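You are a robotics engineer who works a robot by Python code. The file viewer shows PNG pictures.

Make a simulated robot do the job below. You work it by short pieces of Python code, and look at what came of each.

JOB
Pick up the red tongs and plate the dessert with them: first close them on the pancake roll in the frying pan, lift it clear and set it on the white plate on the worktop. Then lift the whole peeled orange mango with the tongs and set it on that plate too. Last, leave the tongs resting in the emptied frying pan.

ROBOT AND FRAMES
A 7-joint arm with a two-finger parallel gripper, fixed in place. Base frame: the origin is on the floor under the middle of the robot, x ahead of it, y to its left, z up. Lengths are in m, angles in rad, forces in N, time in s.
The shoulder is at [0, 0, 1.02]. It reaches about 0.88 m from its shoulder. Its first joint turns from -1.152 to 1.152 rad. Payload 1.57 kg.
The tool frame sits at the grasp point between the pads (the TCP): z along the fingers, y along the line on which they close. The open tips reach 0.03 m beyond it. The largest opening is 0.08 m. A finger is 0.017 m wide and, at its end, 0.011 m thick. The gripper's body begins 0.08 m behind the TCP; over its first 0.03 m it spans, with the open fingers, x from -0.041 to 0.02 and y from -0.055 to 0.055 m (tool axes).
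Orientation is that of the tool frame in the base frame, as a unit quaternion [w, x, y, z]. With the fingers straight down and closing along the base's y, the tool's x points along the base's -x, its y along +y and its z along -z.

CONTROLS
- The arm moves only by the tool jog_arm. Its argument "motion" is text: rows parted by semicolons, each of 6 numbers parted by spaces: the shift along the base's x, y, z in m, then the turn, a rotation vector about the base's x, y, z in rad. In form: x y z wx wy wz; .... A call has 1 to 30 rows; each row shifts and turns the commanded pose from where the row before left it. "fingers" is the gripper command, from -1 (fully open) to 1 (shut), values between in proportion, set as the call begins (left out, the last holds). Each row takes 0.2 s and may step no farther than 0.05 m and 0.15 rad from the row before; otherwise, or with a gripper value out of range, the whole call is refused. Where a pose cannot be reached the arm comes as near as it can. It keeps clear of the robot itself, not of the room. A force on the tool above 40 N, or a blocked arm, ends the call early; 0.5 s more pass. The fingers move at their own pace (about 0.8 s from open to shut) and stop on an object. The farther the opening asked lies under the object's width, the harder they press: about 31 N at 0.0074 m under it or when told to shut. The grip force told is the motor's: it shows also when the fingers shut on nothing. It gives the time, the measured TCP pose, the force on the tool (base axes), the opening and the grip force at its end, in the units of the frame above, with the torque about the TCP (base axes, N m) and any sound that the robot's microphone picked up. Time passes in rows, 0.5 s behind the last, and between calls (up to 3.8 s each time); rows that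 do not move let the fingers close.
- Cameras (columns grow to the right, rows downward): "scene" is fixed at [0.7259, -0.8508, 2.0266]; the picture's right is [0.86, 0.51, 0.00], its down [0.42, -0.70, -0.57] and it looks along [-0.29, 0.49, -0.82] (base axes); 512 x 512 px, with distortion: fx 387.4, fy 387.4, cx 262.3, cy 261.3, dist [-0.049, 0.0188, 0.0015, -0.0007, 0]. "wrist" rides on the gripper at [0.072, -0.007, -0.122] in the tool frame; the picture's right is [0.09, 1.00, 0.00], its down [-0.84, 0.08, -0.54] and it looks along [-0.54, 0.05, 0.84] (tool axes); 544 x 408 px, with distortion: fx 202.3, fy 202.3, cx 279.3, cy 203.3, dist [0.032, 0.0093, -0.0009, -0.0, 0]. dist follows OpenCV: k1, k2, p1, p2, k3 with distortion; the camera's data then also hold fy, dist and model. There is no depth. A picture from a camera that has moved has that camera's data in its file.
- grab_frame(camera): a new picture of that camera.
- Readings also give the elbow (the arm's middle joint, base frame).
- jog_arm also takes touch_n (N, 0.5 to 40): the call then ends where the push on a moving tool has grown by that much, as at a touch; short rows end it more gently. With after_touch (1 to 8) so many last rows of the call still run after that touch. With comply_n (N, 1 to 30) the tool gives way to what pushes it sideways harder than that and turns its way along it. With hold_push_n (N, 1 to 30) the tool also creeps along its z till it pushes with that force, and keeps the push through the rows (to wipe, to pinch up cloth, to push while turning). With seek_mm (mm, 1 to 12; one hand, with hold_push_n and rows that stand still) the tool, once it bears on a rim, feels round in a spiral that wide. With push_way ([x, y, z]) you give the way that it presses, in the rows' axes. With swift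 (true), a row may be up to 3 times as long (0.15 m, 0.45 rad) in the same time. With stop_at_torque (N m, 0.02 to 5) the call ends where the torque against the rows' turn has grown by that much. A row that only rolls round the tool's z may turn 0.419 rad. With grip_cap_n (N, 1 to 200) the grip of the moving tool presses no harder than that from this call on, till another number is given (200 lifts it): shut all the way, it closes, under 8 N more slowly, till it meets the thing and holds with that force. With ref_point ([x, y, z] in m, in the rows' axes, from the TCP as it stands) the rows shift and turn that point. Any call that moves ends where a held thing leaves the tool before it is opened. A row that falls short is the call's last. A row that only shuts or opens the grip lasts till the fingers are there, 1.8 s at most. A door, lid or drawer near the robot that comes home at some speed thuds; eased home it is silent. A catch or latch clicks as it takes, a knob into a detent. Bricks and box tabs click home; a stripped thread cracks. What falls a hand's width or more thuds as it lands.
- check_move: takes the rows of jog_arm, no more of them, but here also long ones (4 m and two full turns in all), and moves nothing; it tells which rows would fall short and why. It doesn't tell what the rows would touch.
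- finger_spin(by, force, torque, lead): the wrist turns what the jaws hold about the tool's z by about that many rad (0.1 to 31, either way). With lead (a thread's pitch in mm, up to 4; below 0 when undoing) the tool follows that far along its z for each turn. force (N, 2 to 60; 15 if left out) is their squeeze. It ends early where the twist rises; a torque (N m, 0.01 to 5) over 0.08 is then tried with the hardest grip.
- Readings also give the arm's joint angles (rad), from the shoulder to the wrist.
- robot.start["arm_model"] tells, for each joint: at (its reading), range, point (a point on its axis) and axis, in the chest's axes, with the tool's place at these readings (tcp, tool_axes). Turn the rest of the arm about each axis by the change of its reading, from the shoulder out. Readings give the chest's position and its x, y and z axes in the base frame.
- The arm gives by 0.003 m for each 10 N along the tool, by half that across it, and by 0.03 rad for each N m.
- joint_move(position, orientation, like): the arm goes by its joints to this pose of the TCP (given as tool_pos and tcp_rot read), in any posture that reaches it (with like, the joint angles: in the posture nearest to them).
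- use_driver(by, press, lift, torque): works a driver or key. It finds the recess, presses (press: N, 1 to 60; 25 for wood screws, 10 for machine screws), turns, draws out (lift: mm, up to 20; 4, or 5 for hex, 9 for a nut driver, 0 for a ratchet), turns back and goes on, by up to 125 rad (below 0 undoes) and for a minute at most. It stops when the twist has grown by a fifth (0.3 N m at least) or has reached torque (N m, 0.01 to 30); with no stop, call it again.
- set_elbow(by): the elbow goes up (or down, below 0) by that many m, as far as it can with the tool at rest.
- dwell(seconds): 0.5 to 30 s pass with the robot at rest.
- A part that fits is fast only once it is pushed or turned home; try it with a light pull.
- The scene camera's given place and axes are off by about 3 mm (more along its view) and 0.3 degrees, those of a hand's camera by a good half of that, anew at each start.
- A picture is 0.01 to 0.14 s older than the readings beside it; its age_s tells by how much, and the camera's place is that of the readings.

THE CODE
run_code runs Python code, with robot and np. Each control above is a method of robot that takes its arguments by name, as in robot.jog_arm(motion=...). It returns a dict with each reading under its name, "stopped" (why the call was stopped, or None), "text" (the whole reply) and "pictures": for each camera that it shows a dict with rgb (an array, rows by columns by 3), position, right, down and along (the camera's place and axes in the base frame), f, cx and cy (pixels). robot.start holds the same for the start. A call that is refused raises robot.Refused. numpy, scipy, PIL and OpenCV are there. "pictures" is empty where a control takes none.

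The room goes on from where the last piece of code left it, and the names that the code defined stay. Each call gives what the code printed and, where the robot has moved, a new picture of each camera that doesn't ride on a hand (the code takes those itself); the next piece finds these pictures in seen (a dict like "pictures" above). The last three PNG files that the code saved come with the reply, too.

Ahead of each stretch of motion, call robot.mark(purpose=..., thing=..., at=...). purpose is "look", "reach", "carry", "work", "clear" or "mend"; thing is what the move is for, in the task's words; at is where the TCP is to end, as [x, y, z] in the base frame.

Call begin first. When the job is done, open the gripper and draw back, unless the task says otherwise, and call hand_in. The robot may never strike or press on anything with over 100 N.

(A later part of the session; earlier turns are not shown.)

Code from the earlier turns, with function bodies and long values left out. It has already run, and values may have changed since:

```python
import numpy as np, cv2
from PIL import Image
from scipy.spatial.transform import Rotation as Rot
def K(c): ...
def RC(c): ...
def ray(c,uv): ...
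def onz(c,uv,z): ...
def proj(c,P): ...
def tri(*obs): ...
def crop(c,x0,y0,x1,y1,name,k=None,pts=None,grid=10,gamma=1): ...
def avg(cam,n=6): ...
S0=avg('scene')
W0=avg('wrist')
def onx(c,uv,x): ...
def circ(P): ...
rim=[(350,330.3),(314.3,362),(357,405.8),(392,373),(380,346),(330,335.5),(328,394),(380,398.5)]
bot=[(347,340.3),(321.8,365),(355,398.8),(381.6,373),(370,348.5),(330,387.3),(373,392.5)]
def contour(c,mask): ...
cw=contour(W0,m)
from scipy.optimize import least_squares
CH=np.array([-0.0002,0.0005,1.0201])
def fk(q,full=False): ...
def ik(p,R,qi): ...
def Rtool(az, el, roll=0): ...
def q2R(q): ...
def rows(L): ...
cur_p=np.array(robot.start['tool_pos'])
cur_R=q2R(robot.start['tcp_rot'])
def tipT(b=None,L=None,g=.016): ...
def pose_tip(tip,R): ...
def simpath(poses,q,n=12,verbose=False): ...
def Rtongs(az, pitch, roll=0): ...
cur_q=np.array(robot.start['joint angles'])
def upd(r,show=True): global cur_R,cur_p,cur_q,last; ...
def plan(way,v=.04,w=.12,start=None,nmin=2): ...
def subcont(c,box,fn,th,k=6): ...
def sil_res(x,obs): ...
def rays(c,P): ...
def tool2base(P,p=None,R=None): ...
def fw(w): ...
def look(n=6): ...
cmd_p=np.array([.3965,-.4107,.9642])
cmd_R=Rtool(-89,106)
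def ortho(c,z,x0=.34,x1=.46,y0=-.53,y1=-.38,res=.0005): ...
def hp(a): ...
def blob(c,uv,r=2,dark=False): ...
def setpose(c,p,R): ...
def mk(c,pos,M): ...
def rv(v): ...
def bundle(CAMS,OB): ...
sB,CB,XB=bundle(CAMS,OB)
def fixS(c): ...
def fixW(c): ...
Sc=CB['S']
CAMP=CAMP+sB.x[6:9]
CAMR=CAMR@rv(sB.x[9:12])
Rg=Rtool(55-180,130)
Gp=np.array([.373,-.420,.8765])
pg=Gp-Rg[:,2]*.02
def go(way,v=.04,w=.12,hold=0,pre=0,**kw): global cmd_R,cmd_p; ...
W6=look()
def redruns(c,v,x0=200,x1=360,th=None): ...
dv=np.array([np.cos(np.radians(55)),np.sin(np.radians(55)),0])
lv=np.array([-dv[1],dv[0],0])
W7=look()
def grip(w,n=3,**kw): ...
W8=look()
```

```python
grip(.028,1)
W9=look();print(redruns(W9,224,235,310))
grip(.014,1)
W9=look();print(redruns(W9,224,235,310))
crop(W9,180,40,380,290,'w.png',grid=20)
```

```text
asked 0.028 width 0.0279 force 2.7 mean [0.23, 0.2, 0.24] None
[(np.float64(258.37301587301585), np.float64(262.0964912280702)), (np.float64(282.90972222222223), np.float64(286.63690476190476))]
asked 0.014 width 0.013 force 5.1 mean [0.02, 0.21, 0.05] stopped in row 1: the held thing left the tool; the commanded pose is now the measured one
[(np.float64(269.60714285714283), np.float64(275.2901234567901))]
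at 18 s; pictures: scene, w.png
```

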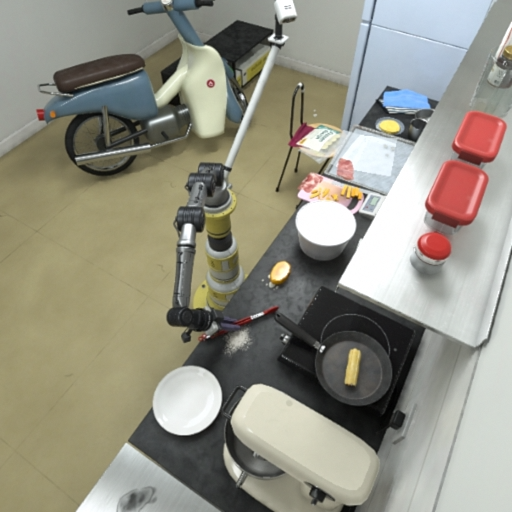

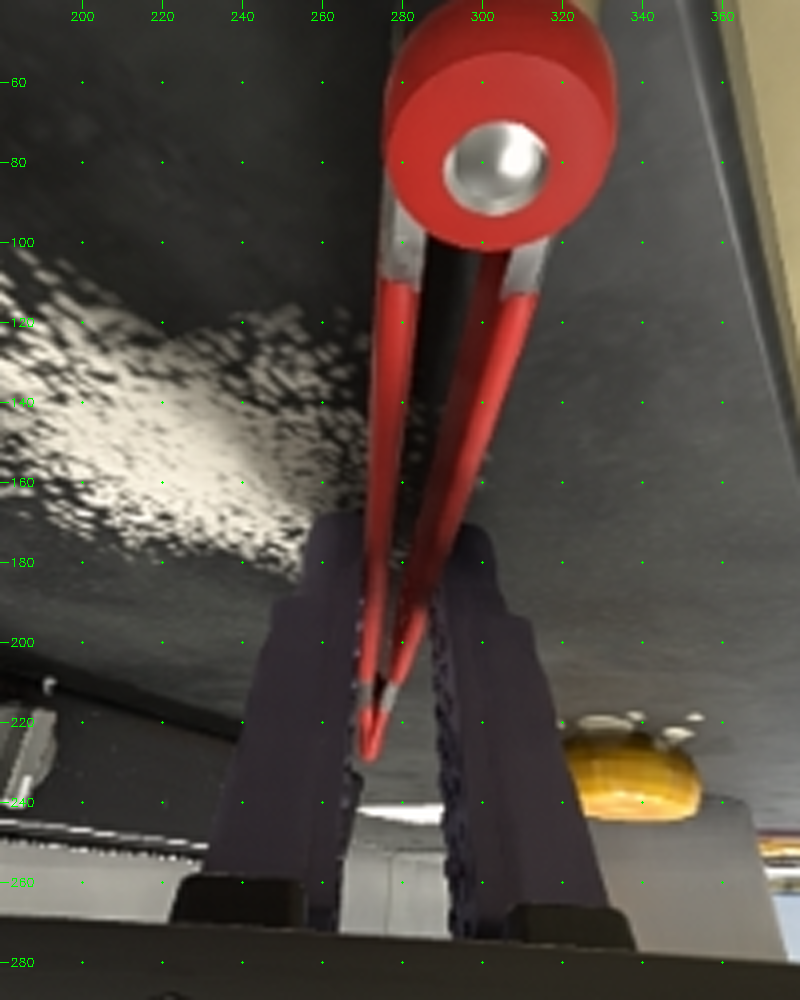

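```python
cmd_p=W9['tp'].copy();cmd_R=W9['tR'].copy()
print('roll ends',tri((Sc,(354.6,348.5)),(W6,(139.5,247))),tri((Sc,(350,384.5)),(W6,(58,240.5))))
for z in (.945,.95,.955):
    cc,rr,_=circ([onz(Sc,p,z) for p in rim]);print('rim',z,cc,rr)
print('bot',circ([onz(Sc,p,.92) for p in bot]))
print('hob',tri((Sc,(281.5,355.3)),(W6,(122,209))))
cc,rr,_=circ([onz(Sc,p,.952) for p in rim]);th=np.linspace(0,2*np.pi,90)
crop(W6,0,180,200,270,'w2.png',grid=10,gamma=.6,pts=np.r_[proj(W6,np.c_[cc[0]+rr*np.cos(th),cc[1]+rr*np.sin(th),th*0+.952]),proj(W6,np.c_[cc[0]+.09*np.cos(th),cc[1]+.09*np.sin(th),th*0+.917])])
print('roll',[onz(Sc,p,.936) for p in [(354.6,348),(350,385.5),(348,353),(360.5,354),(344,382),(356,383),(346,367),(358.7,368)]])
for z in (.875,.88,.885): print('plate',z,circ([onz(Sc,p,z) for p in contour(S0,np.pad(S0['rgb'][360:440,148:224].min(2)>160,((360,0),(148,0))))]),circ([onz(CB['W0'],p,z) for p in cw]))
for z in (.97,.98,.99):print('white pot',z,circ([onz(Sc,p,z) for p in [(295.3,221),(355.6,225),(324,200.5),(327,245)]]),circ([onz(CB['W0'],p,z) for p in [(386,234),(440,210),(483,238),(424,281),(460,268),(410,217)]]))
crop(W9,305,205,370,260,'w.png',gamma=.7)
```

```text
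roll ends (array([ 0.74  , -0.3352,  0.9524]), [0.0005, 0.0005]) (array([ 0.7706, -0.4377,  0.9509]), [0.002, 0.002])
rim 0.945 [ 0.757  -0.3852] 0.11110076479965124
rim 0.95 [ 0.7568 -0.3873] 0.11058664075551851
rim 0.955 [ 0.7567 -0.3895] 0.11007251671139791
bot (array([ 0.7572, -0.3816]), np.float64(0.08797905859305852), np.float64(0.00036262331623008944))
hob (array([ 0.5599, -0.4493,  0.9219]), [0.0024, 0.0024])
roll [array([ 0.7397, -0.3264,  0.936 ]), array([ 0.7727, -0.4368,  0.936 ]), array([ 0.729 , -0.3508,  0.936 ]), array([ 0.7623, -0.3349,  0.936 ]), array([ 0.754 , -0.4362,  0.936 ]), array([ 0.7846, -0.4216,  0.936 ]), array([ 0.7411, -0.3931,  0.936 ]), array([ 0.7742, -0.3772,  0.936 ])]
plate 0.875 (array([ 0.3805, -0.6908]), np.float64(0.09865664947290712), np.float64(0.0008497478563288555)) (array([ 0.3851, -0.6947]), np.float64(0.09921184535906843), np.float64(0.0006995829686984531))
plate 0.88 (array([ 0.382 , -0.6915]), np.float64(0.09822788871094162), np.float64(0.0008460548610740529)) (array([ 0.3824, -0.6901]), np.float64(0.09803729027935706), np.float64(0.00069130070435199))
plate 0.885 (array([ 0.3835, -0.6922]), np.float64(0.09779912794897848), np.float64(0.0008423618658192549)) (array([ 0.3798, -0.6854]), np.float64(0.09686273519964345), np.float64(0.0006830184400055285))
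white pot 0.97 (array([0.4615, 0.048 ]), np.float64(0.10641851777149872), np.float64(0.0015583582976815998)) (array([0.4693, 0.0517]), np.float64(0.11102308303566352), np.float64(0.0018560864246784312))
white pot 0.98 (array([0.464 , 0.0394]), np.float64(0.10541027588738476), np.float64(0.001543593930172247)) (array([0.4599, 0.0409]), np.float64(0.10763138736364414), np.float64(0.0017993839793730175))
white pot 0.99 (array([0.4665, 0.0309]), np.float64(0.10440203400326892), np.float64(0.0015288295626628675)) (array([0.4506, 0.0301]), np.float64(0.10423969169162776), np.float64(0.001742681534067579))
at 18 s; pictures: w2.png, w.png
```

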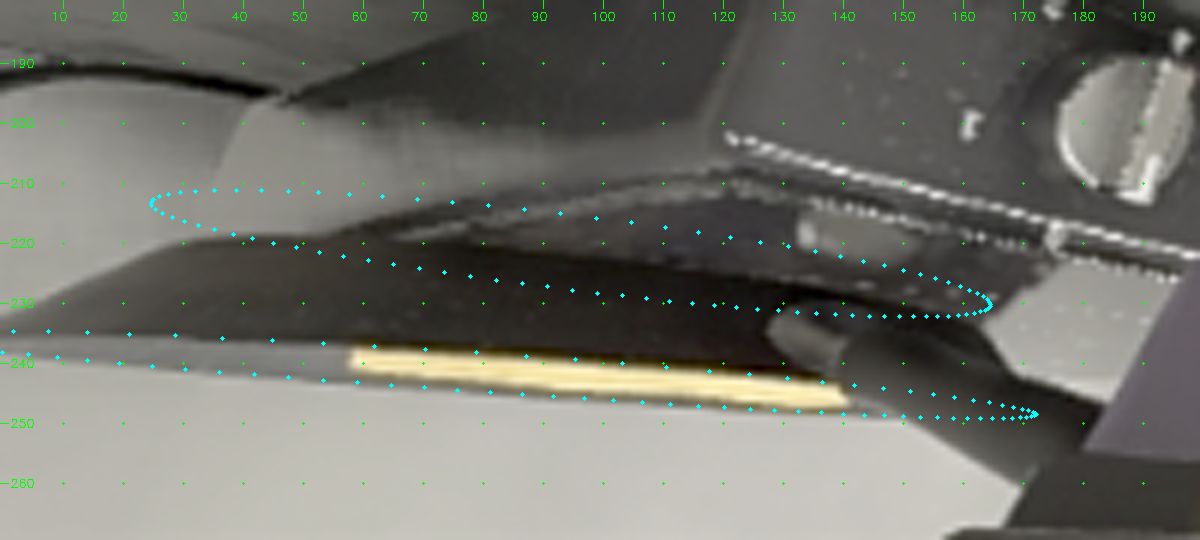

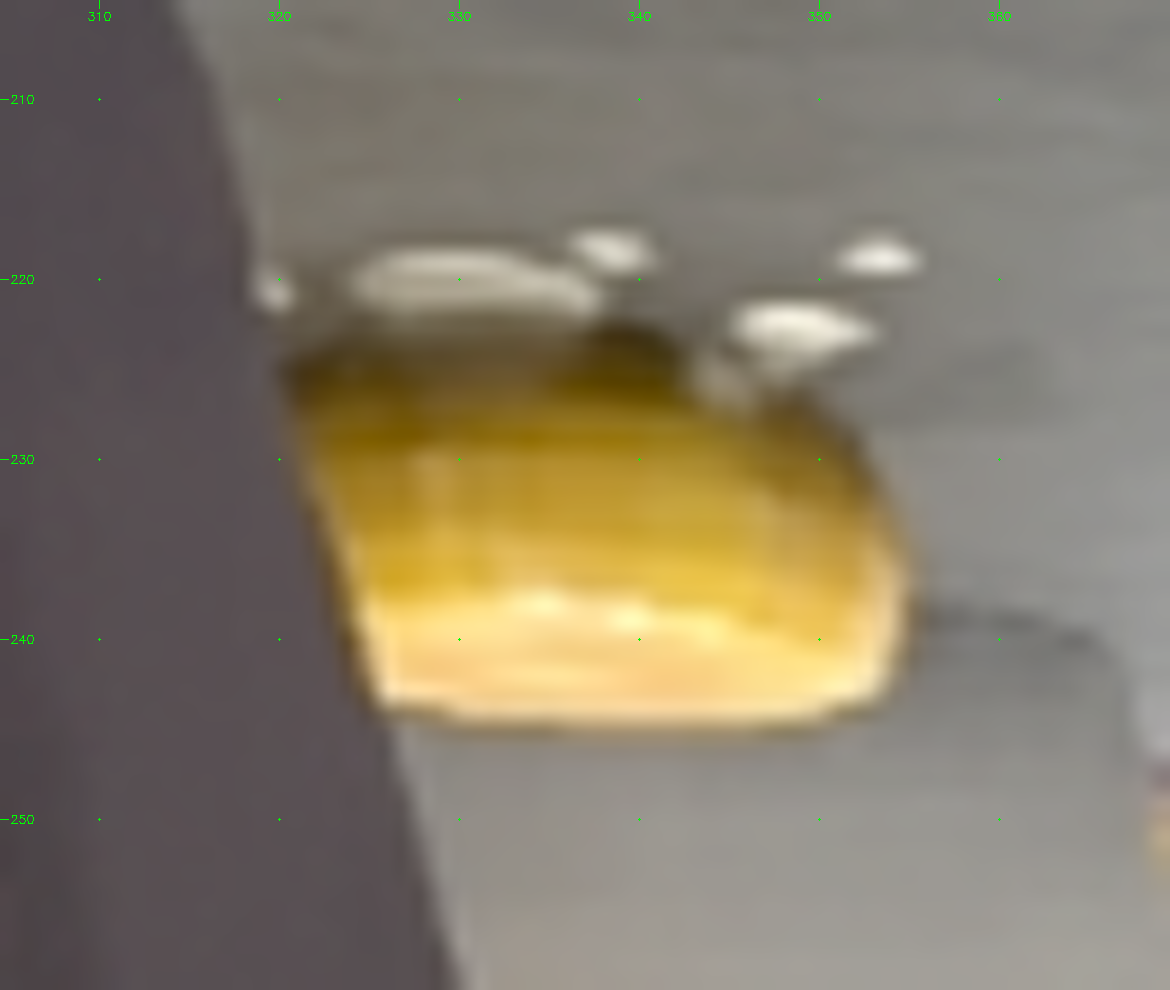

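```python
TIP=(np.array([.4640,-.2905,.876])-W9['tp'])@W9['tR'];TD=dv@W9['tR'];print(TIP,TD,proj(W9,W9['tp']+W9['tR']@TIP))
def ptip(tip,R): return np.array(tip,float)-R@TIP,R
def show(way,v=.04,w=.12):
    L,PP=plan(way,v,w,start=(cmd_p,cmd_R));q=cur_q
    for p,R in PP:
        q,e,_=ik(p,R,q);print('tip',(p+R@TIP).round(3),'tcp',p.round(3),'wrist',(p-.221*R[:,2]).round(3),round(np.linalg.norm(p-.221*R[:,2]-CH),3),q.round(2),round(e,4),'ytilt',round(np.degrees(np.arcsin(R[2,1])),1))
    print(len(L),robot.check_move(motion=rows(L[:30]))['text'])
Rr=Rtool(-66,14)
way=[ptip([.455,-.285,.93],Rtool(-123,122)),ptip([.47,-.28,1.0],Rtool(-105,78)),ptip([.62,-.31,1.02],Rtool(-80,33)),ptip([.748,-.372,.985],Rr)]
show(way)
p,R=ptip([.757,-.39,.931],Rr);print(np.linalg.norm(p-.221*R[:,2]-CH))
```

```text
[-0.1213 -0.0006  0.1226] [-0.7659 -0.0015  0.643 ] [[271.5042 223.0502]]
tip [ 0.464 -0.29   0.876] tcp [ 0.365 -0.431  0.892] wrist [ 0.284 -0.548  1.061] 0.619 [ 1.09  1.02  0.21  0.76  0.6   1.54 -2.19] 0.0 ytilt 0.2
tip [ 0.463 -0.29   0.884] tcp [ 0.365 -0.431  0.903] wrist [ 0.286 -0.545  1.075] 0.619 [ 1.09  1.    0.2   0.77  0.59  1.54 -2.18] 0.0 ytilt 0.2
tip [ 0.459 -0.288  0.908] tcp [ 0.363 -0.429  0.936] wrist [ 0.291 -0.537  1.115] 0.618 [ 1.07  0.94  0.19  0.79  0.55  1.56 -2.15] 0.0 ytilt 0.2
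tip [ 0.454 -0.285  0.932] tcp [ 0.363 -0.425  0.974] wrist [ 0.301 -0.522  1.162] 0.619 [ 1.05  0.87  0.16  0.8   0.48  1.58 -2.11] 0.0 ytilt -0.0
tip [ 0.451 -0.281  0.95 ] tcp [ 0.367 -0.42   1.007] wrist [ 0.317 -0.502  1.207] 0.623 [ 1.01  0.82  0.13  0.79  0.4   1.6  -2.07] 0.0 ytilt -0.1
tip [ 0.45  -0.277  0.964] tcp [ 0.375 -0.413  1.04 ] wrist [ 0.341 -0.477  1.249] 0.63 [ 0.95  0.8   0.09  0.75  0.3   1.64 -2.02] 0.0 ytilt 0.1
tip [ 0.451 -0.275  0.977] tcp [ 0.388 -0.405  1.071] wrist [ 0.369 -0.447  1.287] 0.639 [ 0.88  0.81  0.04  0.69  0.19  1.7  -1.98] 0.0 ytilt 0.5
tip [ 0.453 -0.274  0.987] tcp [ 0.403 -0.395  1.099] wrist [ 0.399 -0.414  1.319] 0.648 [ 0.8   0.83 -0.01  0.61  0.07  1.76 -1.96] 0.0 ytilt 0.8
tip [ 0.458 -0.276  0.994] tcp [ 0.42  -0.385  1.122] wrist [ 0.426 -0.378  1.343] 0.655 [ 0.73  0.87 -0.06  0.52 -0.04  1.81 -1.96] 0.0 ytilt 0.9
tip [ 0.465 -0.278  0.999] tcp [ 0.437 -0.375  1.139] wrist [ 0.449 -0.343  1.357] 0.658 [ 0.65  0.89 -0.09  0.47 -0.15  1.82 -1.97] 0.0 ytilt 0.5
tip [ 0.475 -0.281  1.   ] tcp [ 0.453 -0.364  1.15 ] wrist [ 0.464 -0.309  1.363] 0.655 [ 0.59  0.84 -0.07  0.52 -0.24  1.74 -1.98] 0.0 ytilt -0.6
tip [ 0.489 -0.282  1.001] tcp [ 0.472 -0.35   1.159] wrist [ 0.48  -0.271  1.366] 0.651 [ 0.51  0.79 -0.05  0.58 -0.33  1.66 -1.97] 0.0 ytilt -1.5
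tip [ 0.506 -0.281  1.003] tcp [ 0.494 -0.333  1.168] wrist [ 0.497 -0.232  1.364] 0.648 [ 0.44  0.76 -0.03  0.61 -0.43  1.59 -1.95] 0.0 ytilt -2.0
tip [ 0.525 -0.281  1.006] tcp [ 0.517 -0.315  1.175] wrist [ 0.515 -0.193  1.359] 0.646 [ 0.36  0.75 -0.01  0.63 -0.54  1.54 -1.93] 0.0 ytilt -2.1
tip [ 0.548 -0.283  1.009] tcp [ 0.542 -0.298  1.181] wrist [ 0.533 -0.156  1.351] 0.647 [ 0.29  0.77 -0.01  0.62 -0.65  1.5  -1.91] 0.0 ytilt -1.9
tip [ 0.573 -0.289  1.013] tcp [ 0.568 -0.284  1.185] wrist [ 0.551 -0.125  1.338] 0.649 [ 0.22  0.8  -0.01  0.59 -0.76  1.46 -1.9 ] 0.0 ytilt -1.4
tip [ 0.6   -0.299  1.017] tcp [ 0.595 -0.276  1.188] wrist [ 0.569 -0.102  1.322] 0.652 [ 0.18  0.86 -0.02  0.54 -0.86  1.43 -1.9 ] 0.0 ytilt -0.6
tip [ 0.629 -0.315  1.021] tcp [ 0.621 -0.274  1.188] wrist [ 0.586 -0.088  1.302] 0.656 [ 0.15  0.94 -0.03  0.47 -0.96  1.39 -1.92] 0.0 ytilt 0.2
tip [ 0.664 -0.333  1.015] tcp [ 0.65  -0.276  1.177] wrist [ 0.599 -0.083  1.271] 0.655 [ 0.14  0.97 -0.    0.47 -1.06  1.28 -1.87] 0.0 ytilt 0.3
tip [ 0.705 -0.352  1.001] tcp [ 0.68  -0.282  1.156] wrist [ 0.611 -0.085  1.231] 0.652 [ 0.14  0.99  0.05  0.49 -1.17  1.14 -1.79] 0.0 ytilt 0.0
tip [ 0.737 -0.367  0.989] tcp [ 0.703 -0.288  1.138] wrist [ 0.62  -0.092  1.197] 0.652 [ 0.15  1.03  0.09  0.47 -1.26  1.04 -1.72] 0.0 ytilt -0.0
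tip [ 0.748 -0.372  0.985] tcp [ 0.711 -0.29   1.132] wrist [ 0.624 -0.094  1.186] 0.653 [ 0.15  1.05  0.09  0.45 -1.29  1.01 -1.7 ] 0.0 ytilt 0.0
21 every row is in reach
0.6526658471388934
at 18 s; pictures: scene
```

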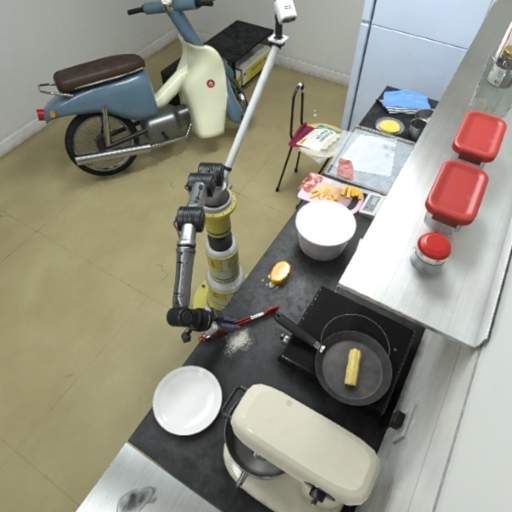

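```python
way=[ptip([.452,-.283,.915],Rtool(-123,122)),ptip([.45,-.275,.955],Rtool(-105,76)),ptip([.605,-.305,.995],Rtool(-80,30)),ptip([.748,-.372,.985],Rr)]
robot.mark(purpose='carry',thing='red tongs to the pancake roll',at=way[-1][0].round(3).tolist())
r=grip(0,1,grip_cap_n=14)
assert r['finger_force']>8 and not r['stopped']
go(way)
W10=look();S10=fixS(avg('scene'));print(W10['tp'],W10['tp']+W10['tR']@TIP)
crop(W10,0,0,544,408,'w.png',grid=40)
crop(W10,215,140,335,280,'w2.png',grid=10,pts=proj(W10,[[.756,-.385,.943],[.74,-.33,.943],[.772,-.44,.943],W10['tp']+W10['tR']@TIP]))
```

```text
asked 0 width 0.0118 force 12.4 mean [0.17, 0.29, 0.07] None
time: 23.4
tool_pos: [0.7119, -0.2908, 1.1325]
tcp_rot: [0.334, 0.661, -0.429, 0.517]
ft_force: [-0.3, 0.0, -1.2]
ft_torque: [0.03, 0.01, 0.0]
gripper_width: 0.0118
finger_force: 12.3
joint angles: [0.152, 1.075, 0.049, 0.463, -1.29, 1.014, -1.707]
elbow: [0.3363, -0.0519, 1.1635]
joints allow a turn about the tool's z of: [4.887, -1.222]
rows 21 pos err [ 0.0009 -0.0004  0.0001] [ 0.0012 -0.0006 -0.0004] rot err [ 0.0011 -0.0018  0.0021] [ 0.0023 -0.0001  0.0004]
[ 0.7119 -0.291   1.1321] [ 0.7491 -0.3724  0.9846]
at 23 s; pictures: scene, w.png, w2.png
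```

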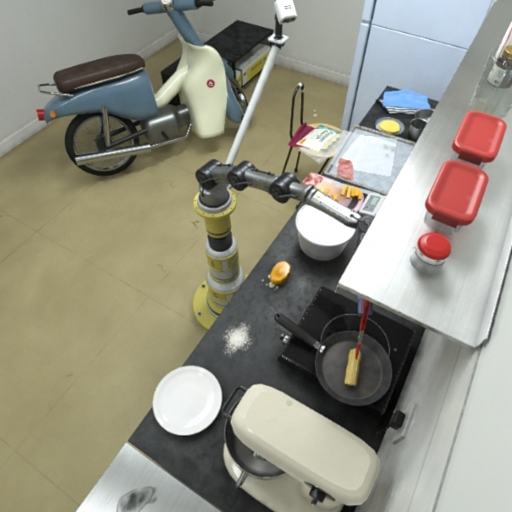

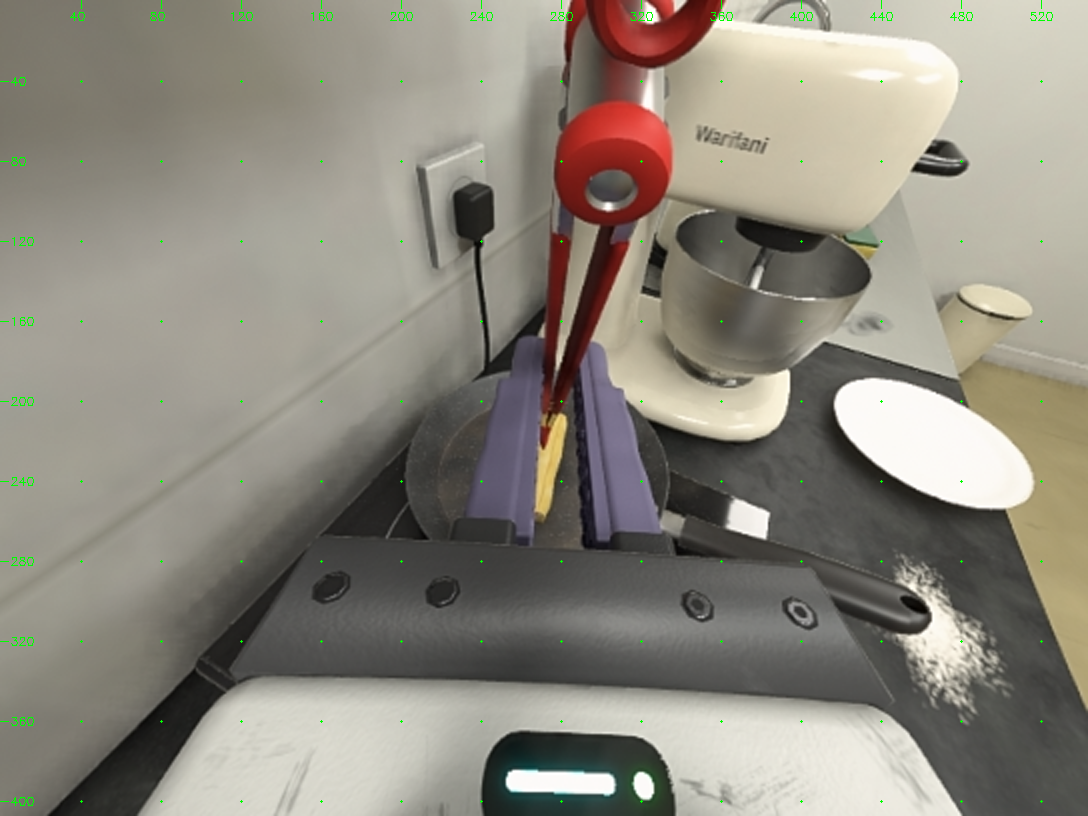

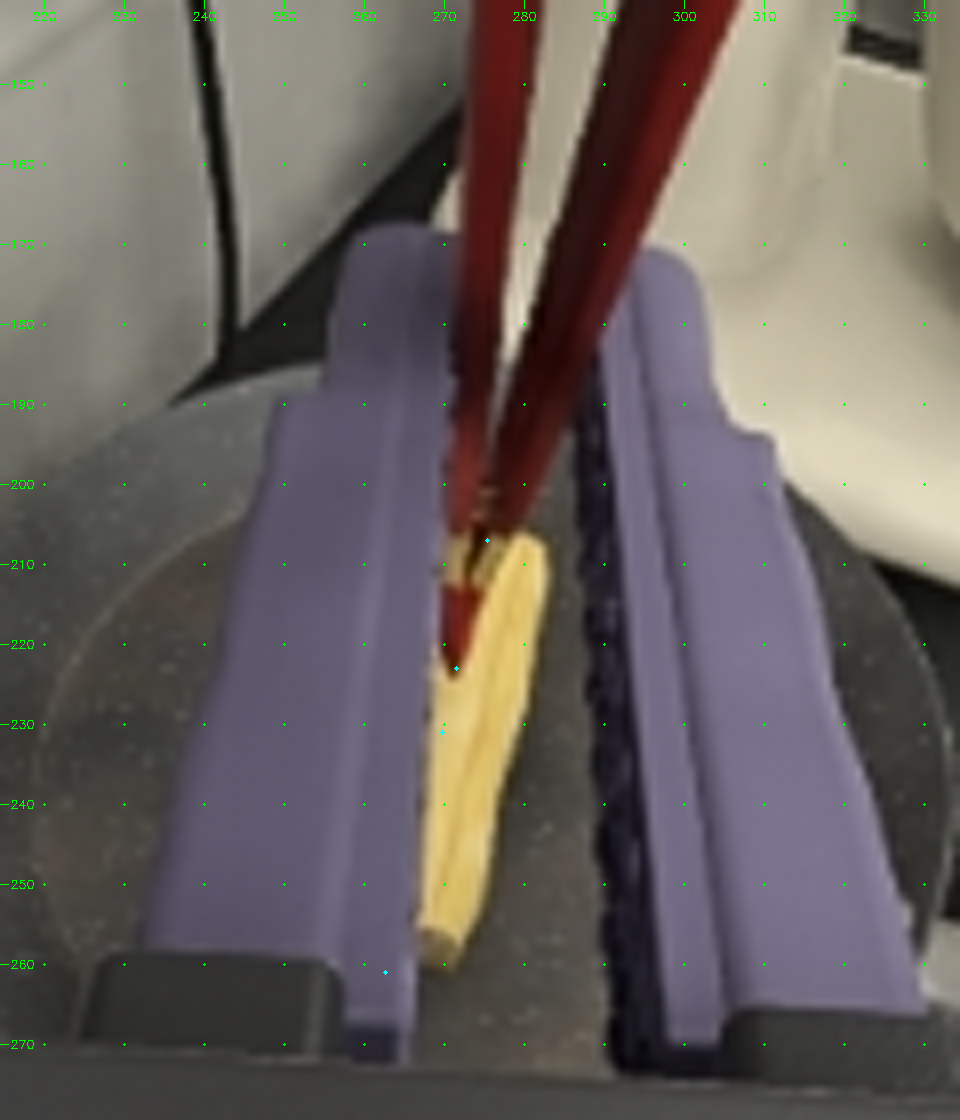

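```python
print('tip tri',tri((S10,(358,353)),(W10,(271.2,224))),proj(S10,W10['tp']+W10['tR']@TIP))
crop(S10,330,290,390,395,'s2.png',pts=proj(S10,W10['tp']+W10['tR']@TIP),gamma=.8)
robot.mark(purpose='reach',thing='pancake roll',at=ptip([.757,-.39,.932],Rr)[0].round(3).tolist())
go([ptip([.754,-.384,.968],Rr)],v=.008,fingers=fw(.038),hold=1)
W11=look();S11=fixS(avg('scene'));print(W11['tp'],W11['tp']+W11['tR']@TIP)
crop(W11,205,40,355,280,'w2.png',grid=10,pts=proj(W11,[[.756,-.385,.943],[.74,-.33,.943],[.772,-.44,.943],W11['tp']+W11['tR']@TIP]))
crop(S11,330,290,390,395,'s.png',pts=proj(S11,W11['tp']+W11['tR']@TIP),gamma=.8)
```

```text
tip tri (array([ 0.7497, -0.3639,  0.9934]), [0.0036, 0.0036]) [[354.7    356.2275]]
time: 24.6
tool_pos: [0.7178, -0.3012, 1.1162]
tcp_rot: [0.334, 0.661, -0.429, 0.517]
ft_force: [-0.9, 0.4, -0.6]
ft_torque: [0.0, 0.04, -0.02]
gripper_width: 0.0387
finger_force: 2.7
joint angles: [0.168, 1.121, 0.04, 0.433, -1.292, 0.997, -1.703]
elbow: [0.3412, -0.0568, 1.1474]
joints allow a turn about the tool's z of: [4.887, -1.222]
rows 5 pos err [0.0008 0.0012 0.0008] [-0.0007  0.0004  0.0004] rot err [ 0.0011 -0.0018  0.0021] [ 0.0026 -0.0011 -0.0002]
[ 0.7165 -0.3017  1.116 ] [ 0.7537 -0.3831  0.9686]
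at 25 s; pictures: scene, s2.png, w2.png, s.png
```

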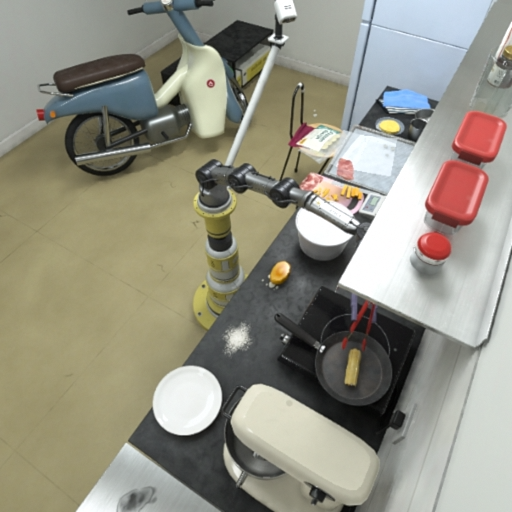

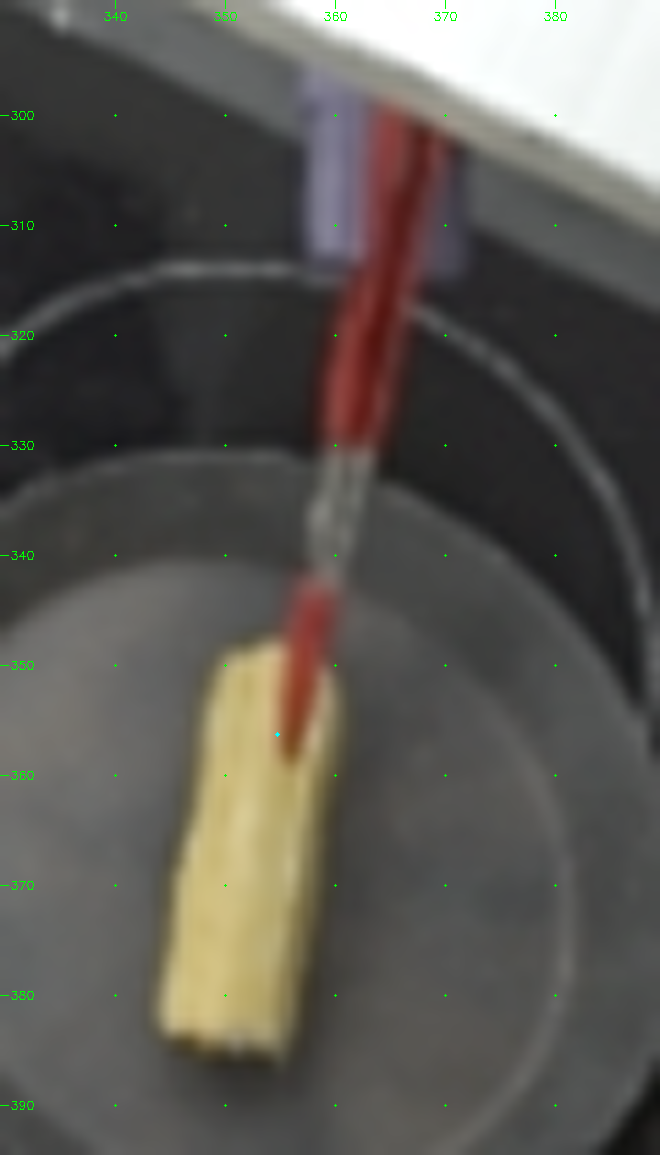

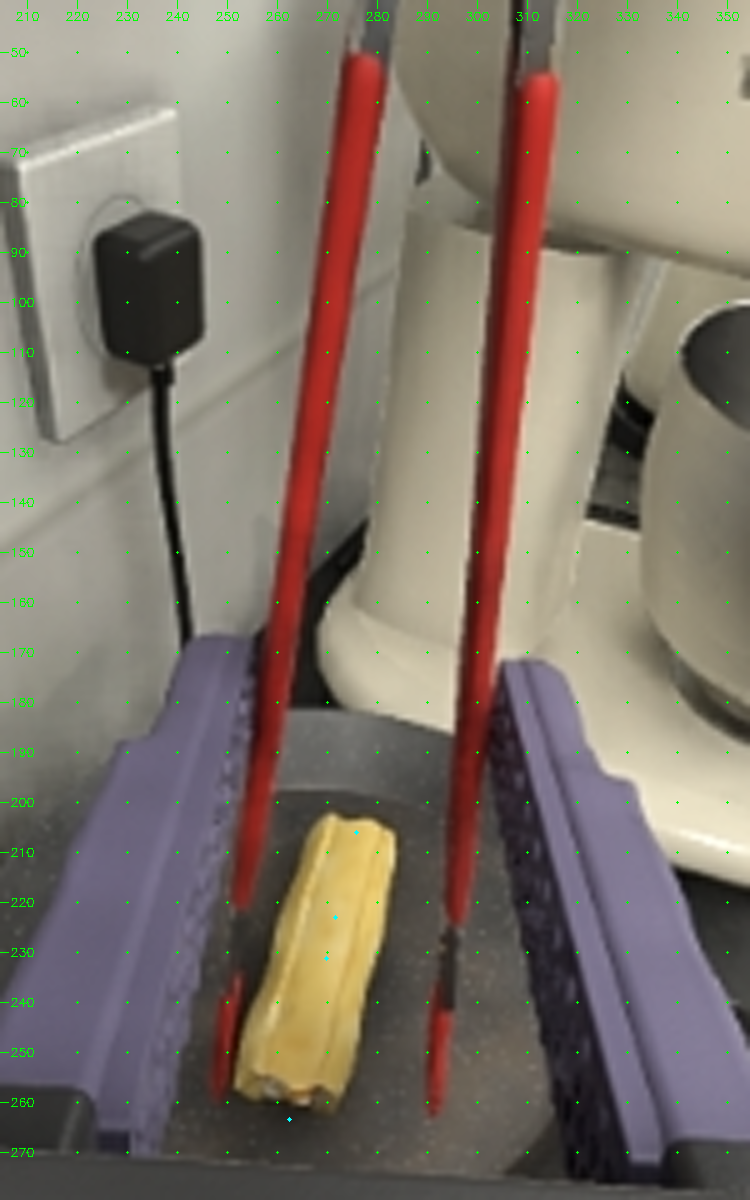

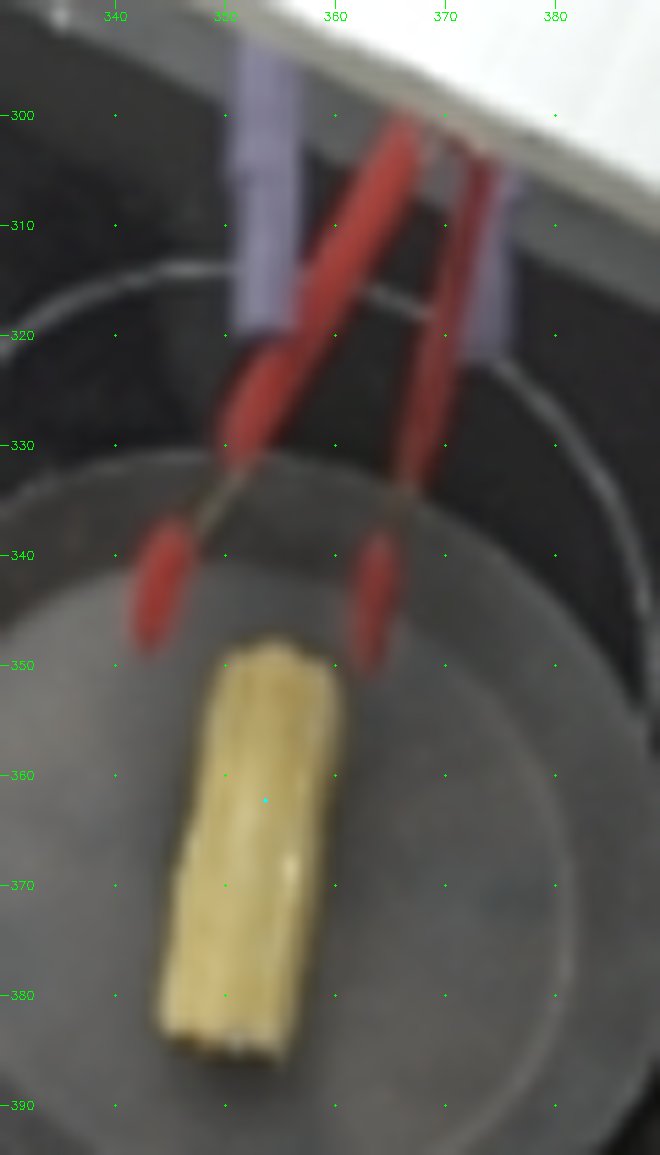

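```python
W12=look();S12=fixS(avg('scene'))
crop(W12,235,190,315,275,'w2.png',grid=10,gamma=.7)
crop(S12,330,290,390,395,'s.png',gamma=.8)
for k,(a,b) in {'tipL':((362.7,351.3),(247.8,260.3)),'tipR':((342.8,349.3),(291.3,263.6)),'hL':((366.6,334),(252.5,221.5)),'hR':((350.8,332.3),(295.5,224.5))}.items():
    P,e=tri((S11,a),(W11,b));print(k,P,e,(P-W11['tp'])@W11['tR'])
P,e=tri((S10,(355.8,359)),(W10,(271.2,224)));print(P,e,(P-W10['tp'])@W10['tR'])
print('roll near',tri((S11,(354.6,347.8)),(W11,(262.5,255))),'far',tri((S11,(350,384)),(W11,(276,203))))
print('hole',tri((S10,(277.6,315)),(W10,(456,302))))
```

```text
tipL [ 0.7633 -0.3258  0.9392] [0.0014, 0.0014] [-0.1617 -0.0325  0.0828]
tipR [ 0.7069 -0.3504  0.9402] [0.0041, 0.0041] [-0.1607  0.029   0.082 ]
hL [ 0.7511 -0.3229  1.0421] [0.0, 0.0] [-0.0637 -0.0229  0.0504]
hR [ 0.7099 -0.3411  1.043 ] [0.0015, 0.0015] [-0.0627  0.0222  0.05  ]
[ 0.753  -0.3755  0.9771] [0.0022, 0.0022] [-0.1275 -0.0029  0.1288]
roll near (array([ 0.741 , -0.3353,  0.9567]), [0.0018, 0.0018]) far (array([ 0.771 , -0.4389,  0.9522]), [0.0007, 0.0007])
hole (array([ 0.5008, -0.3727,  0.9887]), [0.001, 0.001])
at 25 s; pictures: w2.png, s.png
```

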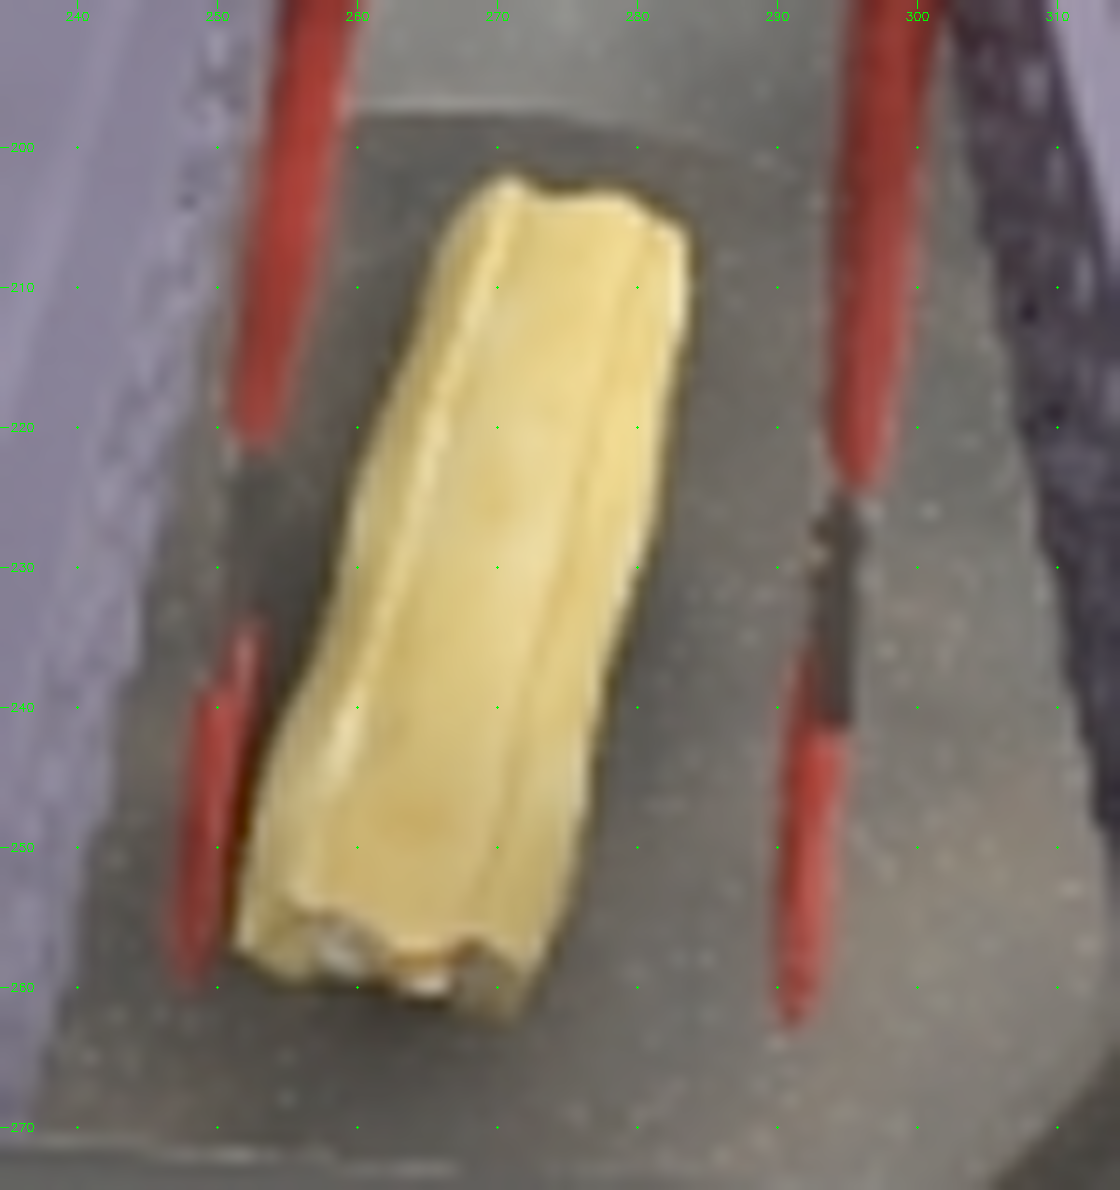

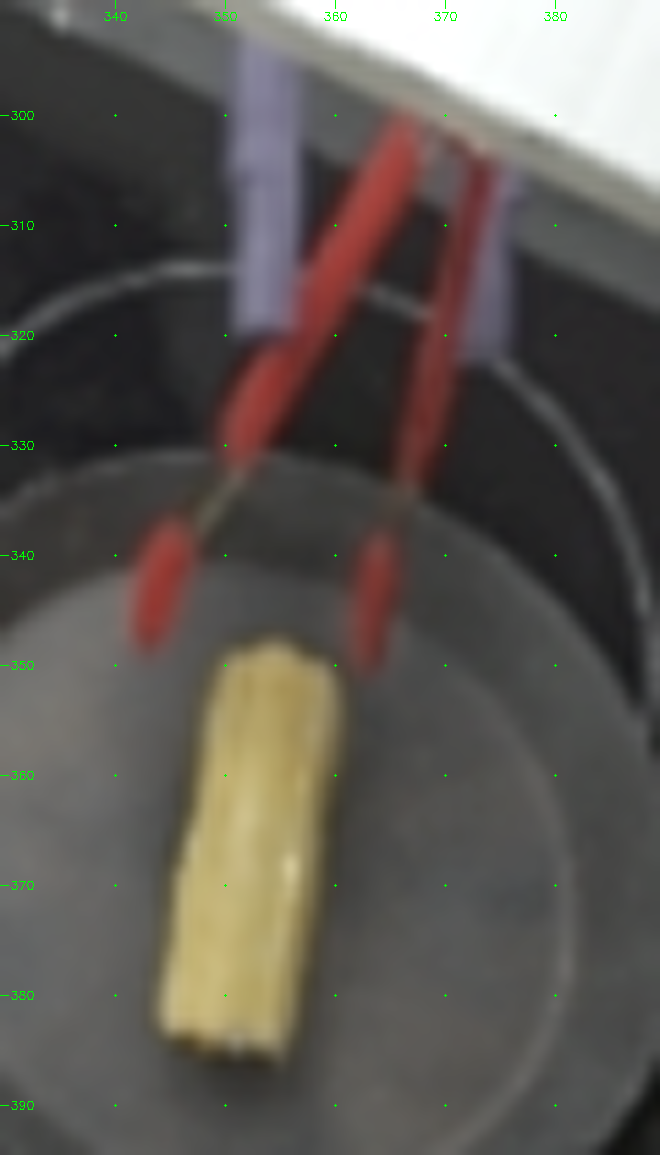

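```python
ims=[]
for c in (W6,W8,W10,W12):
    crop(c,235,20,335,275,'t.png',k=4,grid=10,gamma=.7);ims.append(np.array(Image.open('t.png')))
Image.fromarray(np.hstack(ims)).save('t.png')
Hh=tri((W6,(307,3)),(W7,(305.6,86.5)));print('rivet',Hh)
for n,a,b in [('rearL',(278,39),(275.5,110)),('rearR',(317,43.5),(317,114.5)),('frontL',(255.5,176.5),(252.5,209)),('frontR',(298.5,180),(297.7,212)),('padL',(254,188),(251.3,215.5)),('padR',(297,192),(296.5,218.5))]:
    P,e=tri((W6,a),(W7,b));print(n,P,e,(P-Hh[0])@dv,(P-Hh[0])@lv)
```

```text
rivet (array([ 0.3151, -0.5003,  0.8849]), [0.0001, 0.0001])
rearL [ 0.331  -0.4935  0.8815] [0.0005, 0.0005] 0.014704537283367881 -0.009076974287110143
rearR [ 0.3174 -0.4844  0.8821] [0.0001, 0.0001] 0.014303221166410926 0.007259591752229261
frontL [ 0.422  -0.3905  0.8844] [0.0001, 0.0001] 0.15123209139070673 -0.02450563384932317
frontR [ 0.3846 -0.3624  0.8837] [0.0, 0.0] 0.15274710266425653 0.022205082700614467
padL [ 0.4499 -0.3576  0.8812] [0.0, 0.0] 0.19418311372698416 -0.028504505130223186
padR [ 0.4077 -0.3189  0.8792] [0.0002, 0.0002] 0.20166704594823773 0.028244449516590223
at 25 s; pictures: t.png
```

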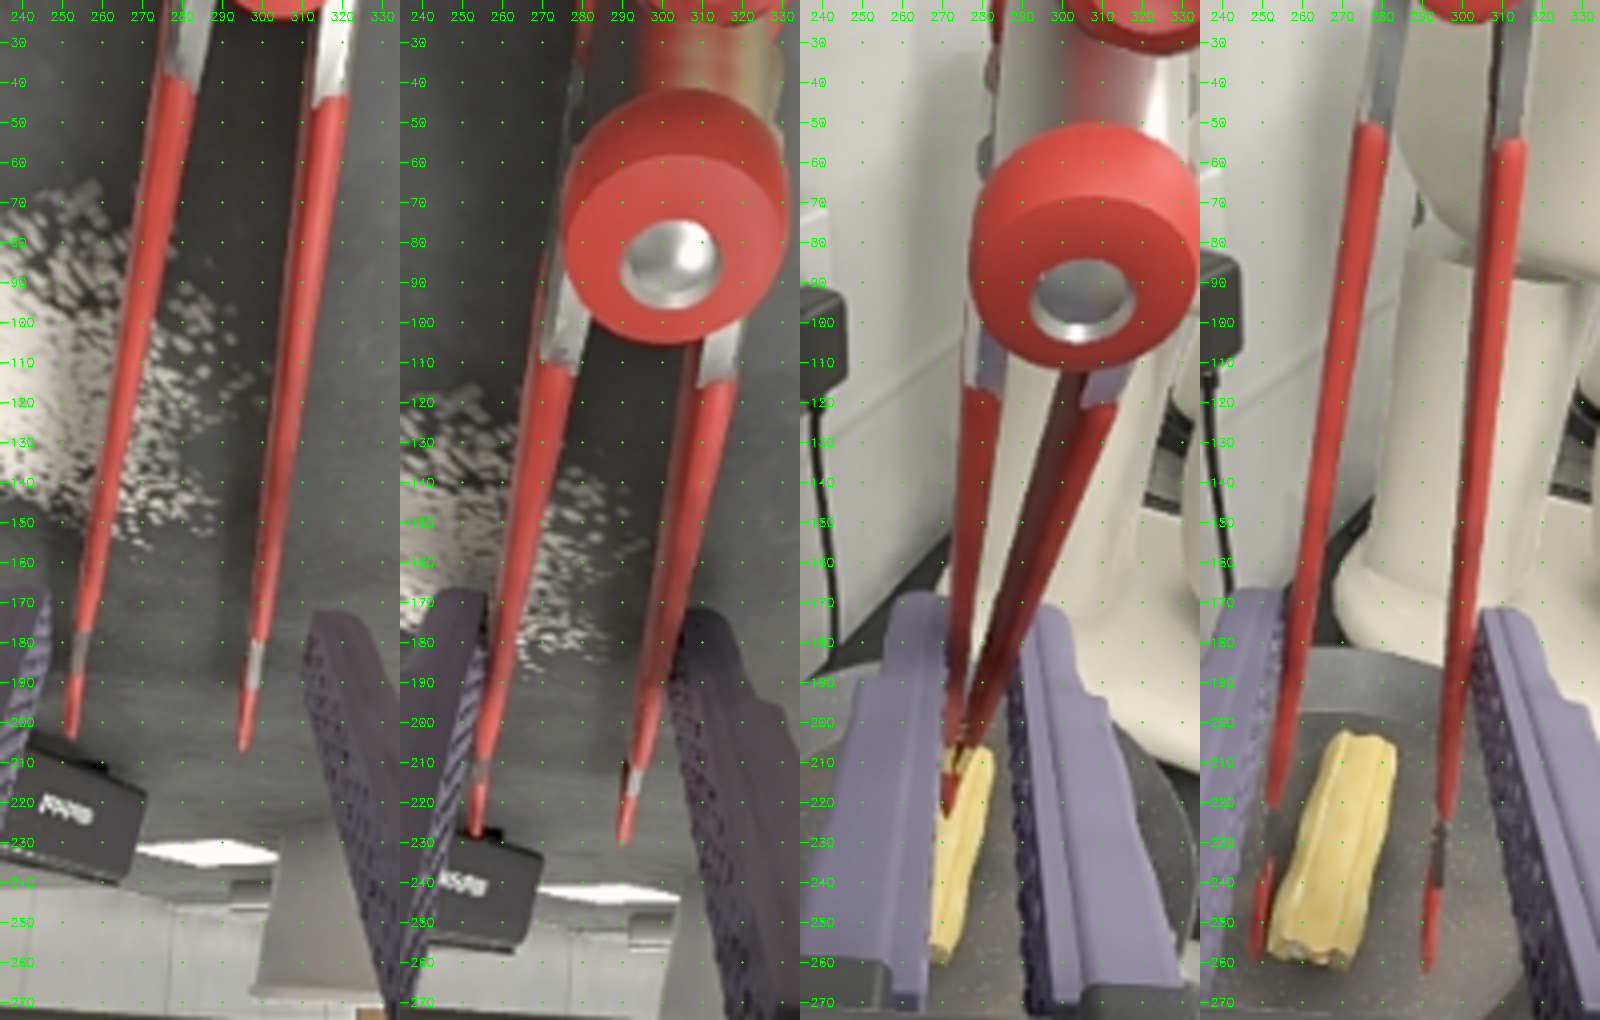

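```python
CT=mk(W0,CAMP,CAMR)
def tong_pts(x):
    hx,hz,b,half,y0,yaw=x;d=np.array([-np.sin(b),0,np.cos(b)]);n=np.array([-np.cos(b),0,-np.sin(b)]);Y=np.array([0,1.,0]);H=np.array([hx,y0,hz])
    def P(s,h,sg): return H+s*d+h*n+Y*(sg*(.0066+half*s)+yaw*s)
    return P,d,n,H
def tong_fit(rear,front,end,rivet=None,show=True):
    t=np.linspace(-1.5,1.5,61)
    def f(x):
        P,d,n,H=tong_pts(x);r=[]
        for i,sg in enumerate((-1,1)):
            if rear: r+=list(proj(CT,P(.0145,.009,sg))[0]-rear[i])
            r+=list((proj(CT,P(.154,.009,sg))[0]-front[i])*.7)
            if end:
                uv=proj(CT,[P(.23+.029*np.cos(a),.0155*np.sin(a),sg) for a in t]);r+=list(uv[uv[:,1].argmax()]-end[i])
        if rivet: r+=list(proj(CT,H+.0125*n)[0]-rivet)
        return np.array(r)
    s=least_squares(f,[.08,-.04,1,.1,0,0]);P,d,n,H=tong_pts(s.x);C=np.array([-.0085,0,.03])
    tip=P(.259,0,0)
    if show: print('beta %.1f'%np.degrees(s.x[2]),'corner s %.4f h %.4f'%((C-H)@d,(C-H)@n),'tip',tip,'gap cc %.4f'%(2*(.0066+s.x[3]*.259)),'res',s.fun.round(1))
    return tip,d,s.x
tong_fit([(273.5,110.5),(314,114.5)],[(255,209),(293.7,212)],[(253.3,228.5),(290,230.8)],(302,85))
tong_fit([(280,116),(309.5,120.5)],[(272,206.5),(276.5,207)],[(270.5,224),(272,224)],(305,94.5))
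tong_fit([(277,50.3),(312.5,54.3)],[(252.6,221.6),(295.8,224.6)],[(247.8,260.2),(291.3,263)])
```

```text
beta 50.1 corner s 0.1132 h -0.0005 tip [-0.1207 -0.0004  0.1231] gap cc 0.0559 res [-0.1 -0.6  0.7 -0.  -0.4  0.   1.3 -0.4 -0.2 -0.2 -0.2  0.3 -0.9  0.8]
beta 48.1 corner s 0.1104 h 0.0033 tip [-0.1169 -0.002   0.1318] gap cc -0.0001 res [-0.1 -0.1  0.  -0.3 -0.   0.4  2.5 -1.5  0.4 -0.4 -0.8  0.4 -1.9  1.2]
beta 70.4 corner s 0.1118 h -0.0001 tip [-0.1472  0.0003  0.0793] gap cc 0.0610 res [-0.4 -0.1  0.4 -0.4 -0.2  0.2  0.4  0.2 -0.4 -0.3  0.2  0.1]
at 25 s; pictures: none, as the robot has not moved
```

```python
TIP,TD,xT=tong_fit([(277,50.3),(312.5,54.3)],[(252.6,221.6),(295.8,224.6)],[(247.8,260.2),(291.3,263)])
def outline(x):
    P,d,n,H=tong_pts(x);t=np.linspace(0,2*np.pi,16,endpoint=False)
    return np.array([P(.23+.029*np.cos(a),.0155*np.sin(a),sg) for a in t for sg in(-1,1)]+[P(s,h,sg) for s in(.0145,.154) for h in(-.009,.009) for sg in(-1,1)])
fin=[[sx*.0085,sy*.01935,.03] for sx in(-1,1) for sy in(-1,1)]
X=tool2base(np.r_[outline(xT),fin],W12['tp'],W12['tR'])
crop(S12,330,290,390,395,'s.png',gamma=.8,pts=proj(S12,X))
crop(W12,235,160,315,275,'w2.png',grid=10,gamma=.7,pts=proj(W12,X))
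print(tool2base(TIP,W12['tp'],W12['tR']),X[:,2].min())
```

```text
beta 70.4 corner s 0.1118 h -0.0001 tip [-0.1472  0.0003  0.0793] gap cc 0.0610 res [-0.4 -0.1  0.4 -0.4 -0.2  0.2  0.4  0.2 -0.4 -0.3  0.2  0.1]
[[ 0.7333 -0.3393  0.954 ]] 0.9538909286342054
at 25 s; pictures: s.png, w2.png
```

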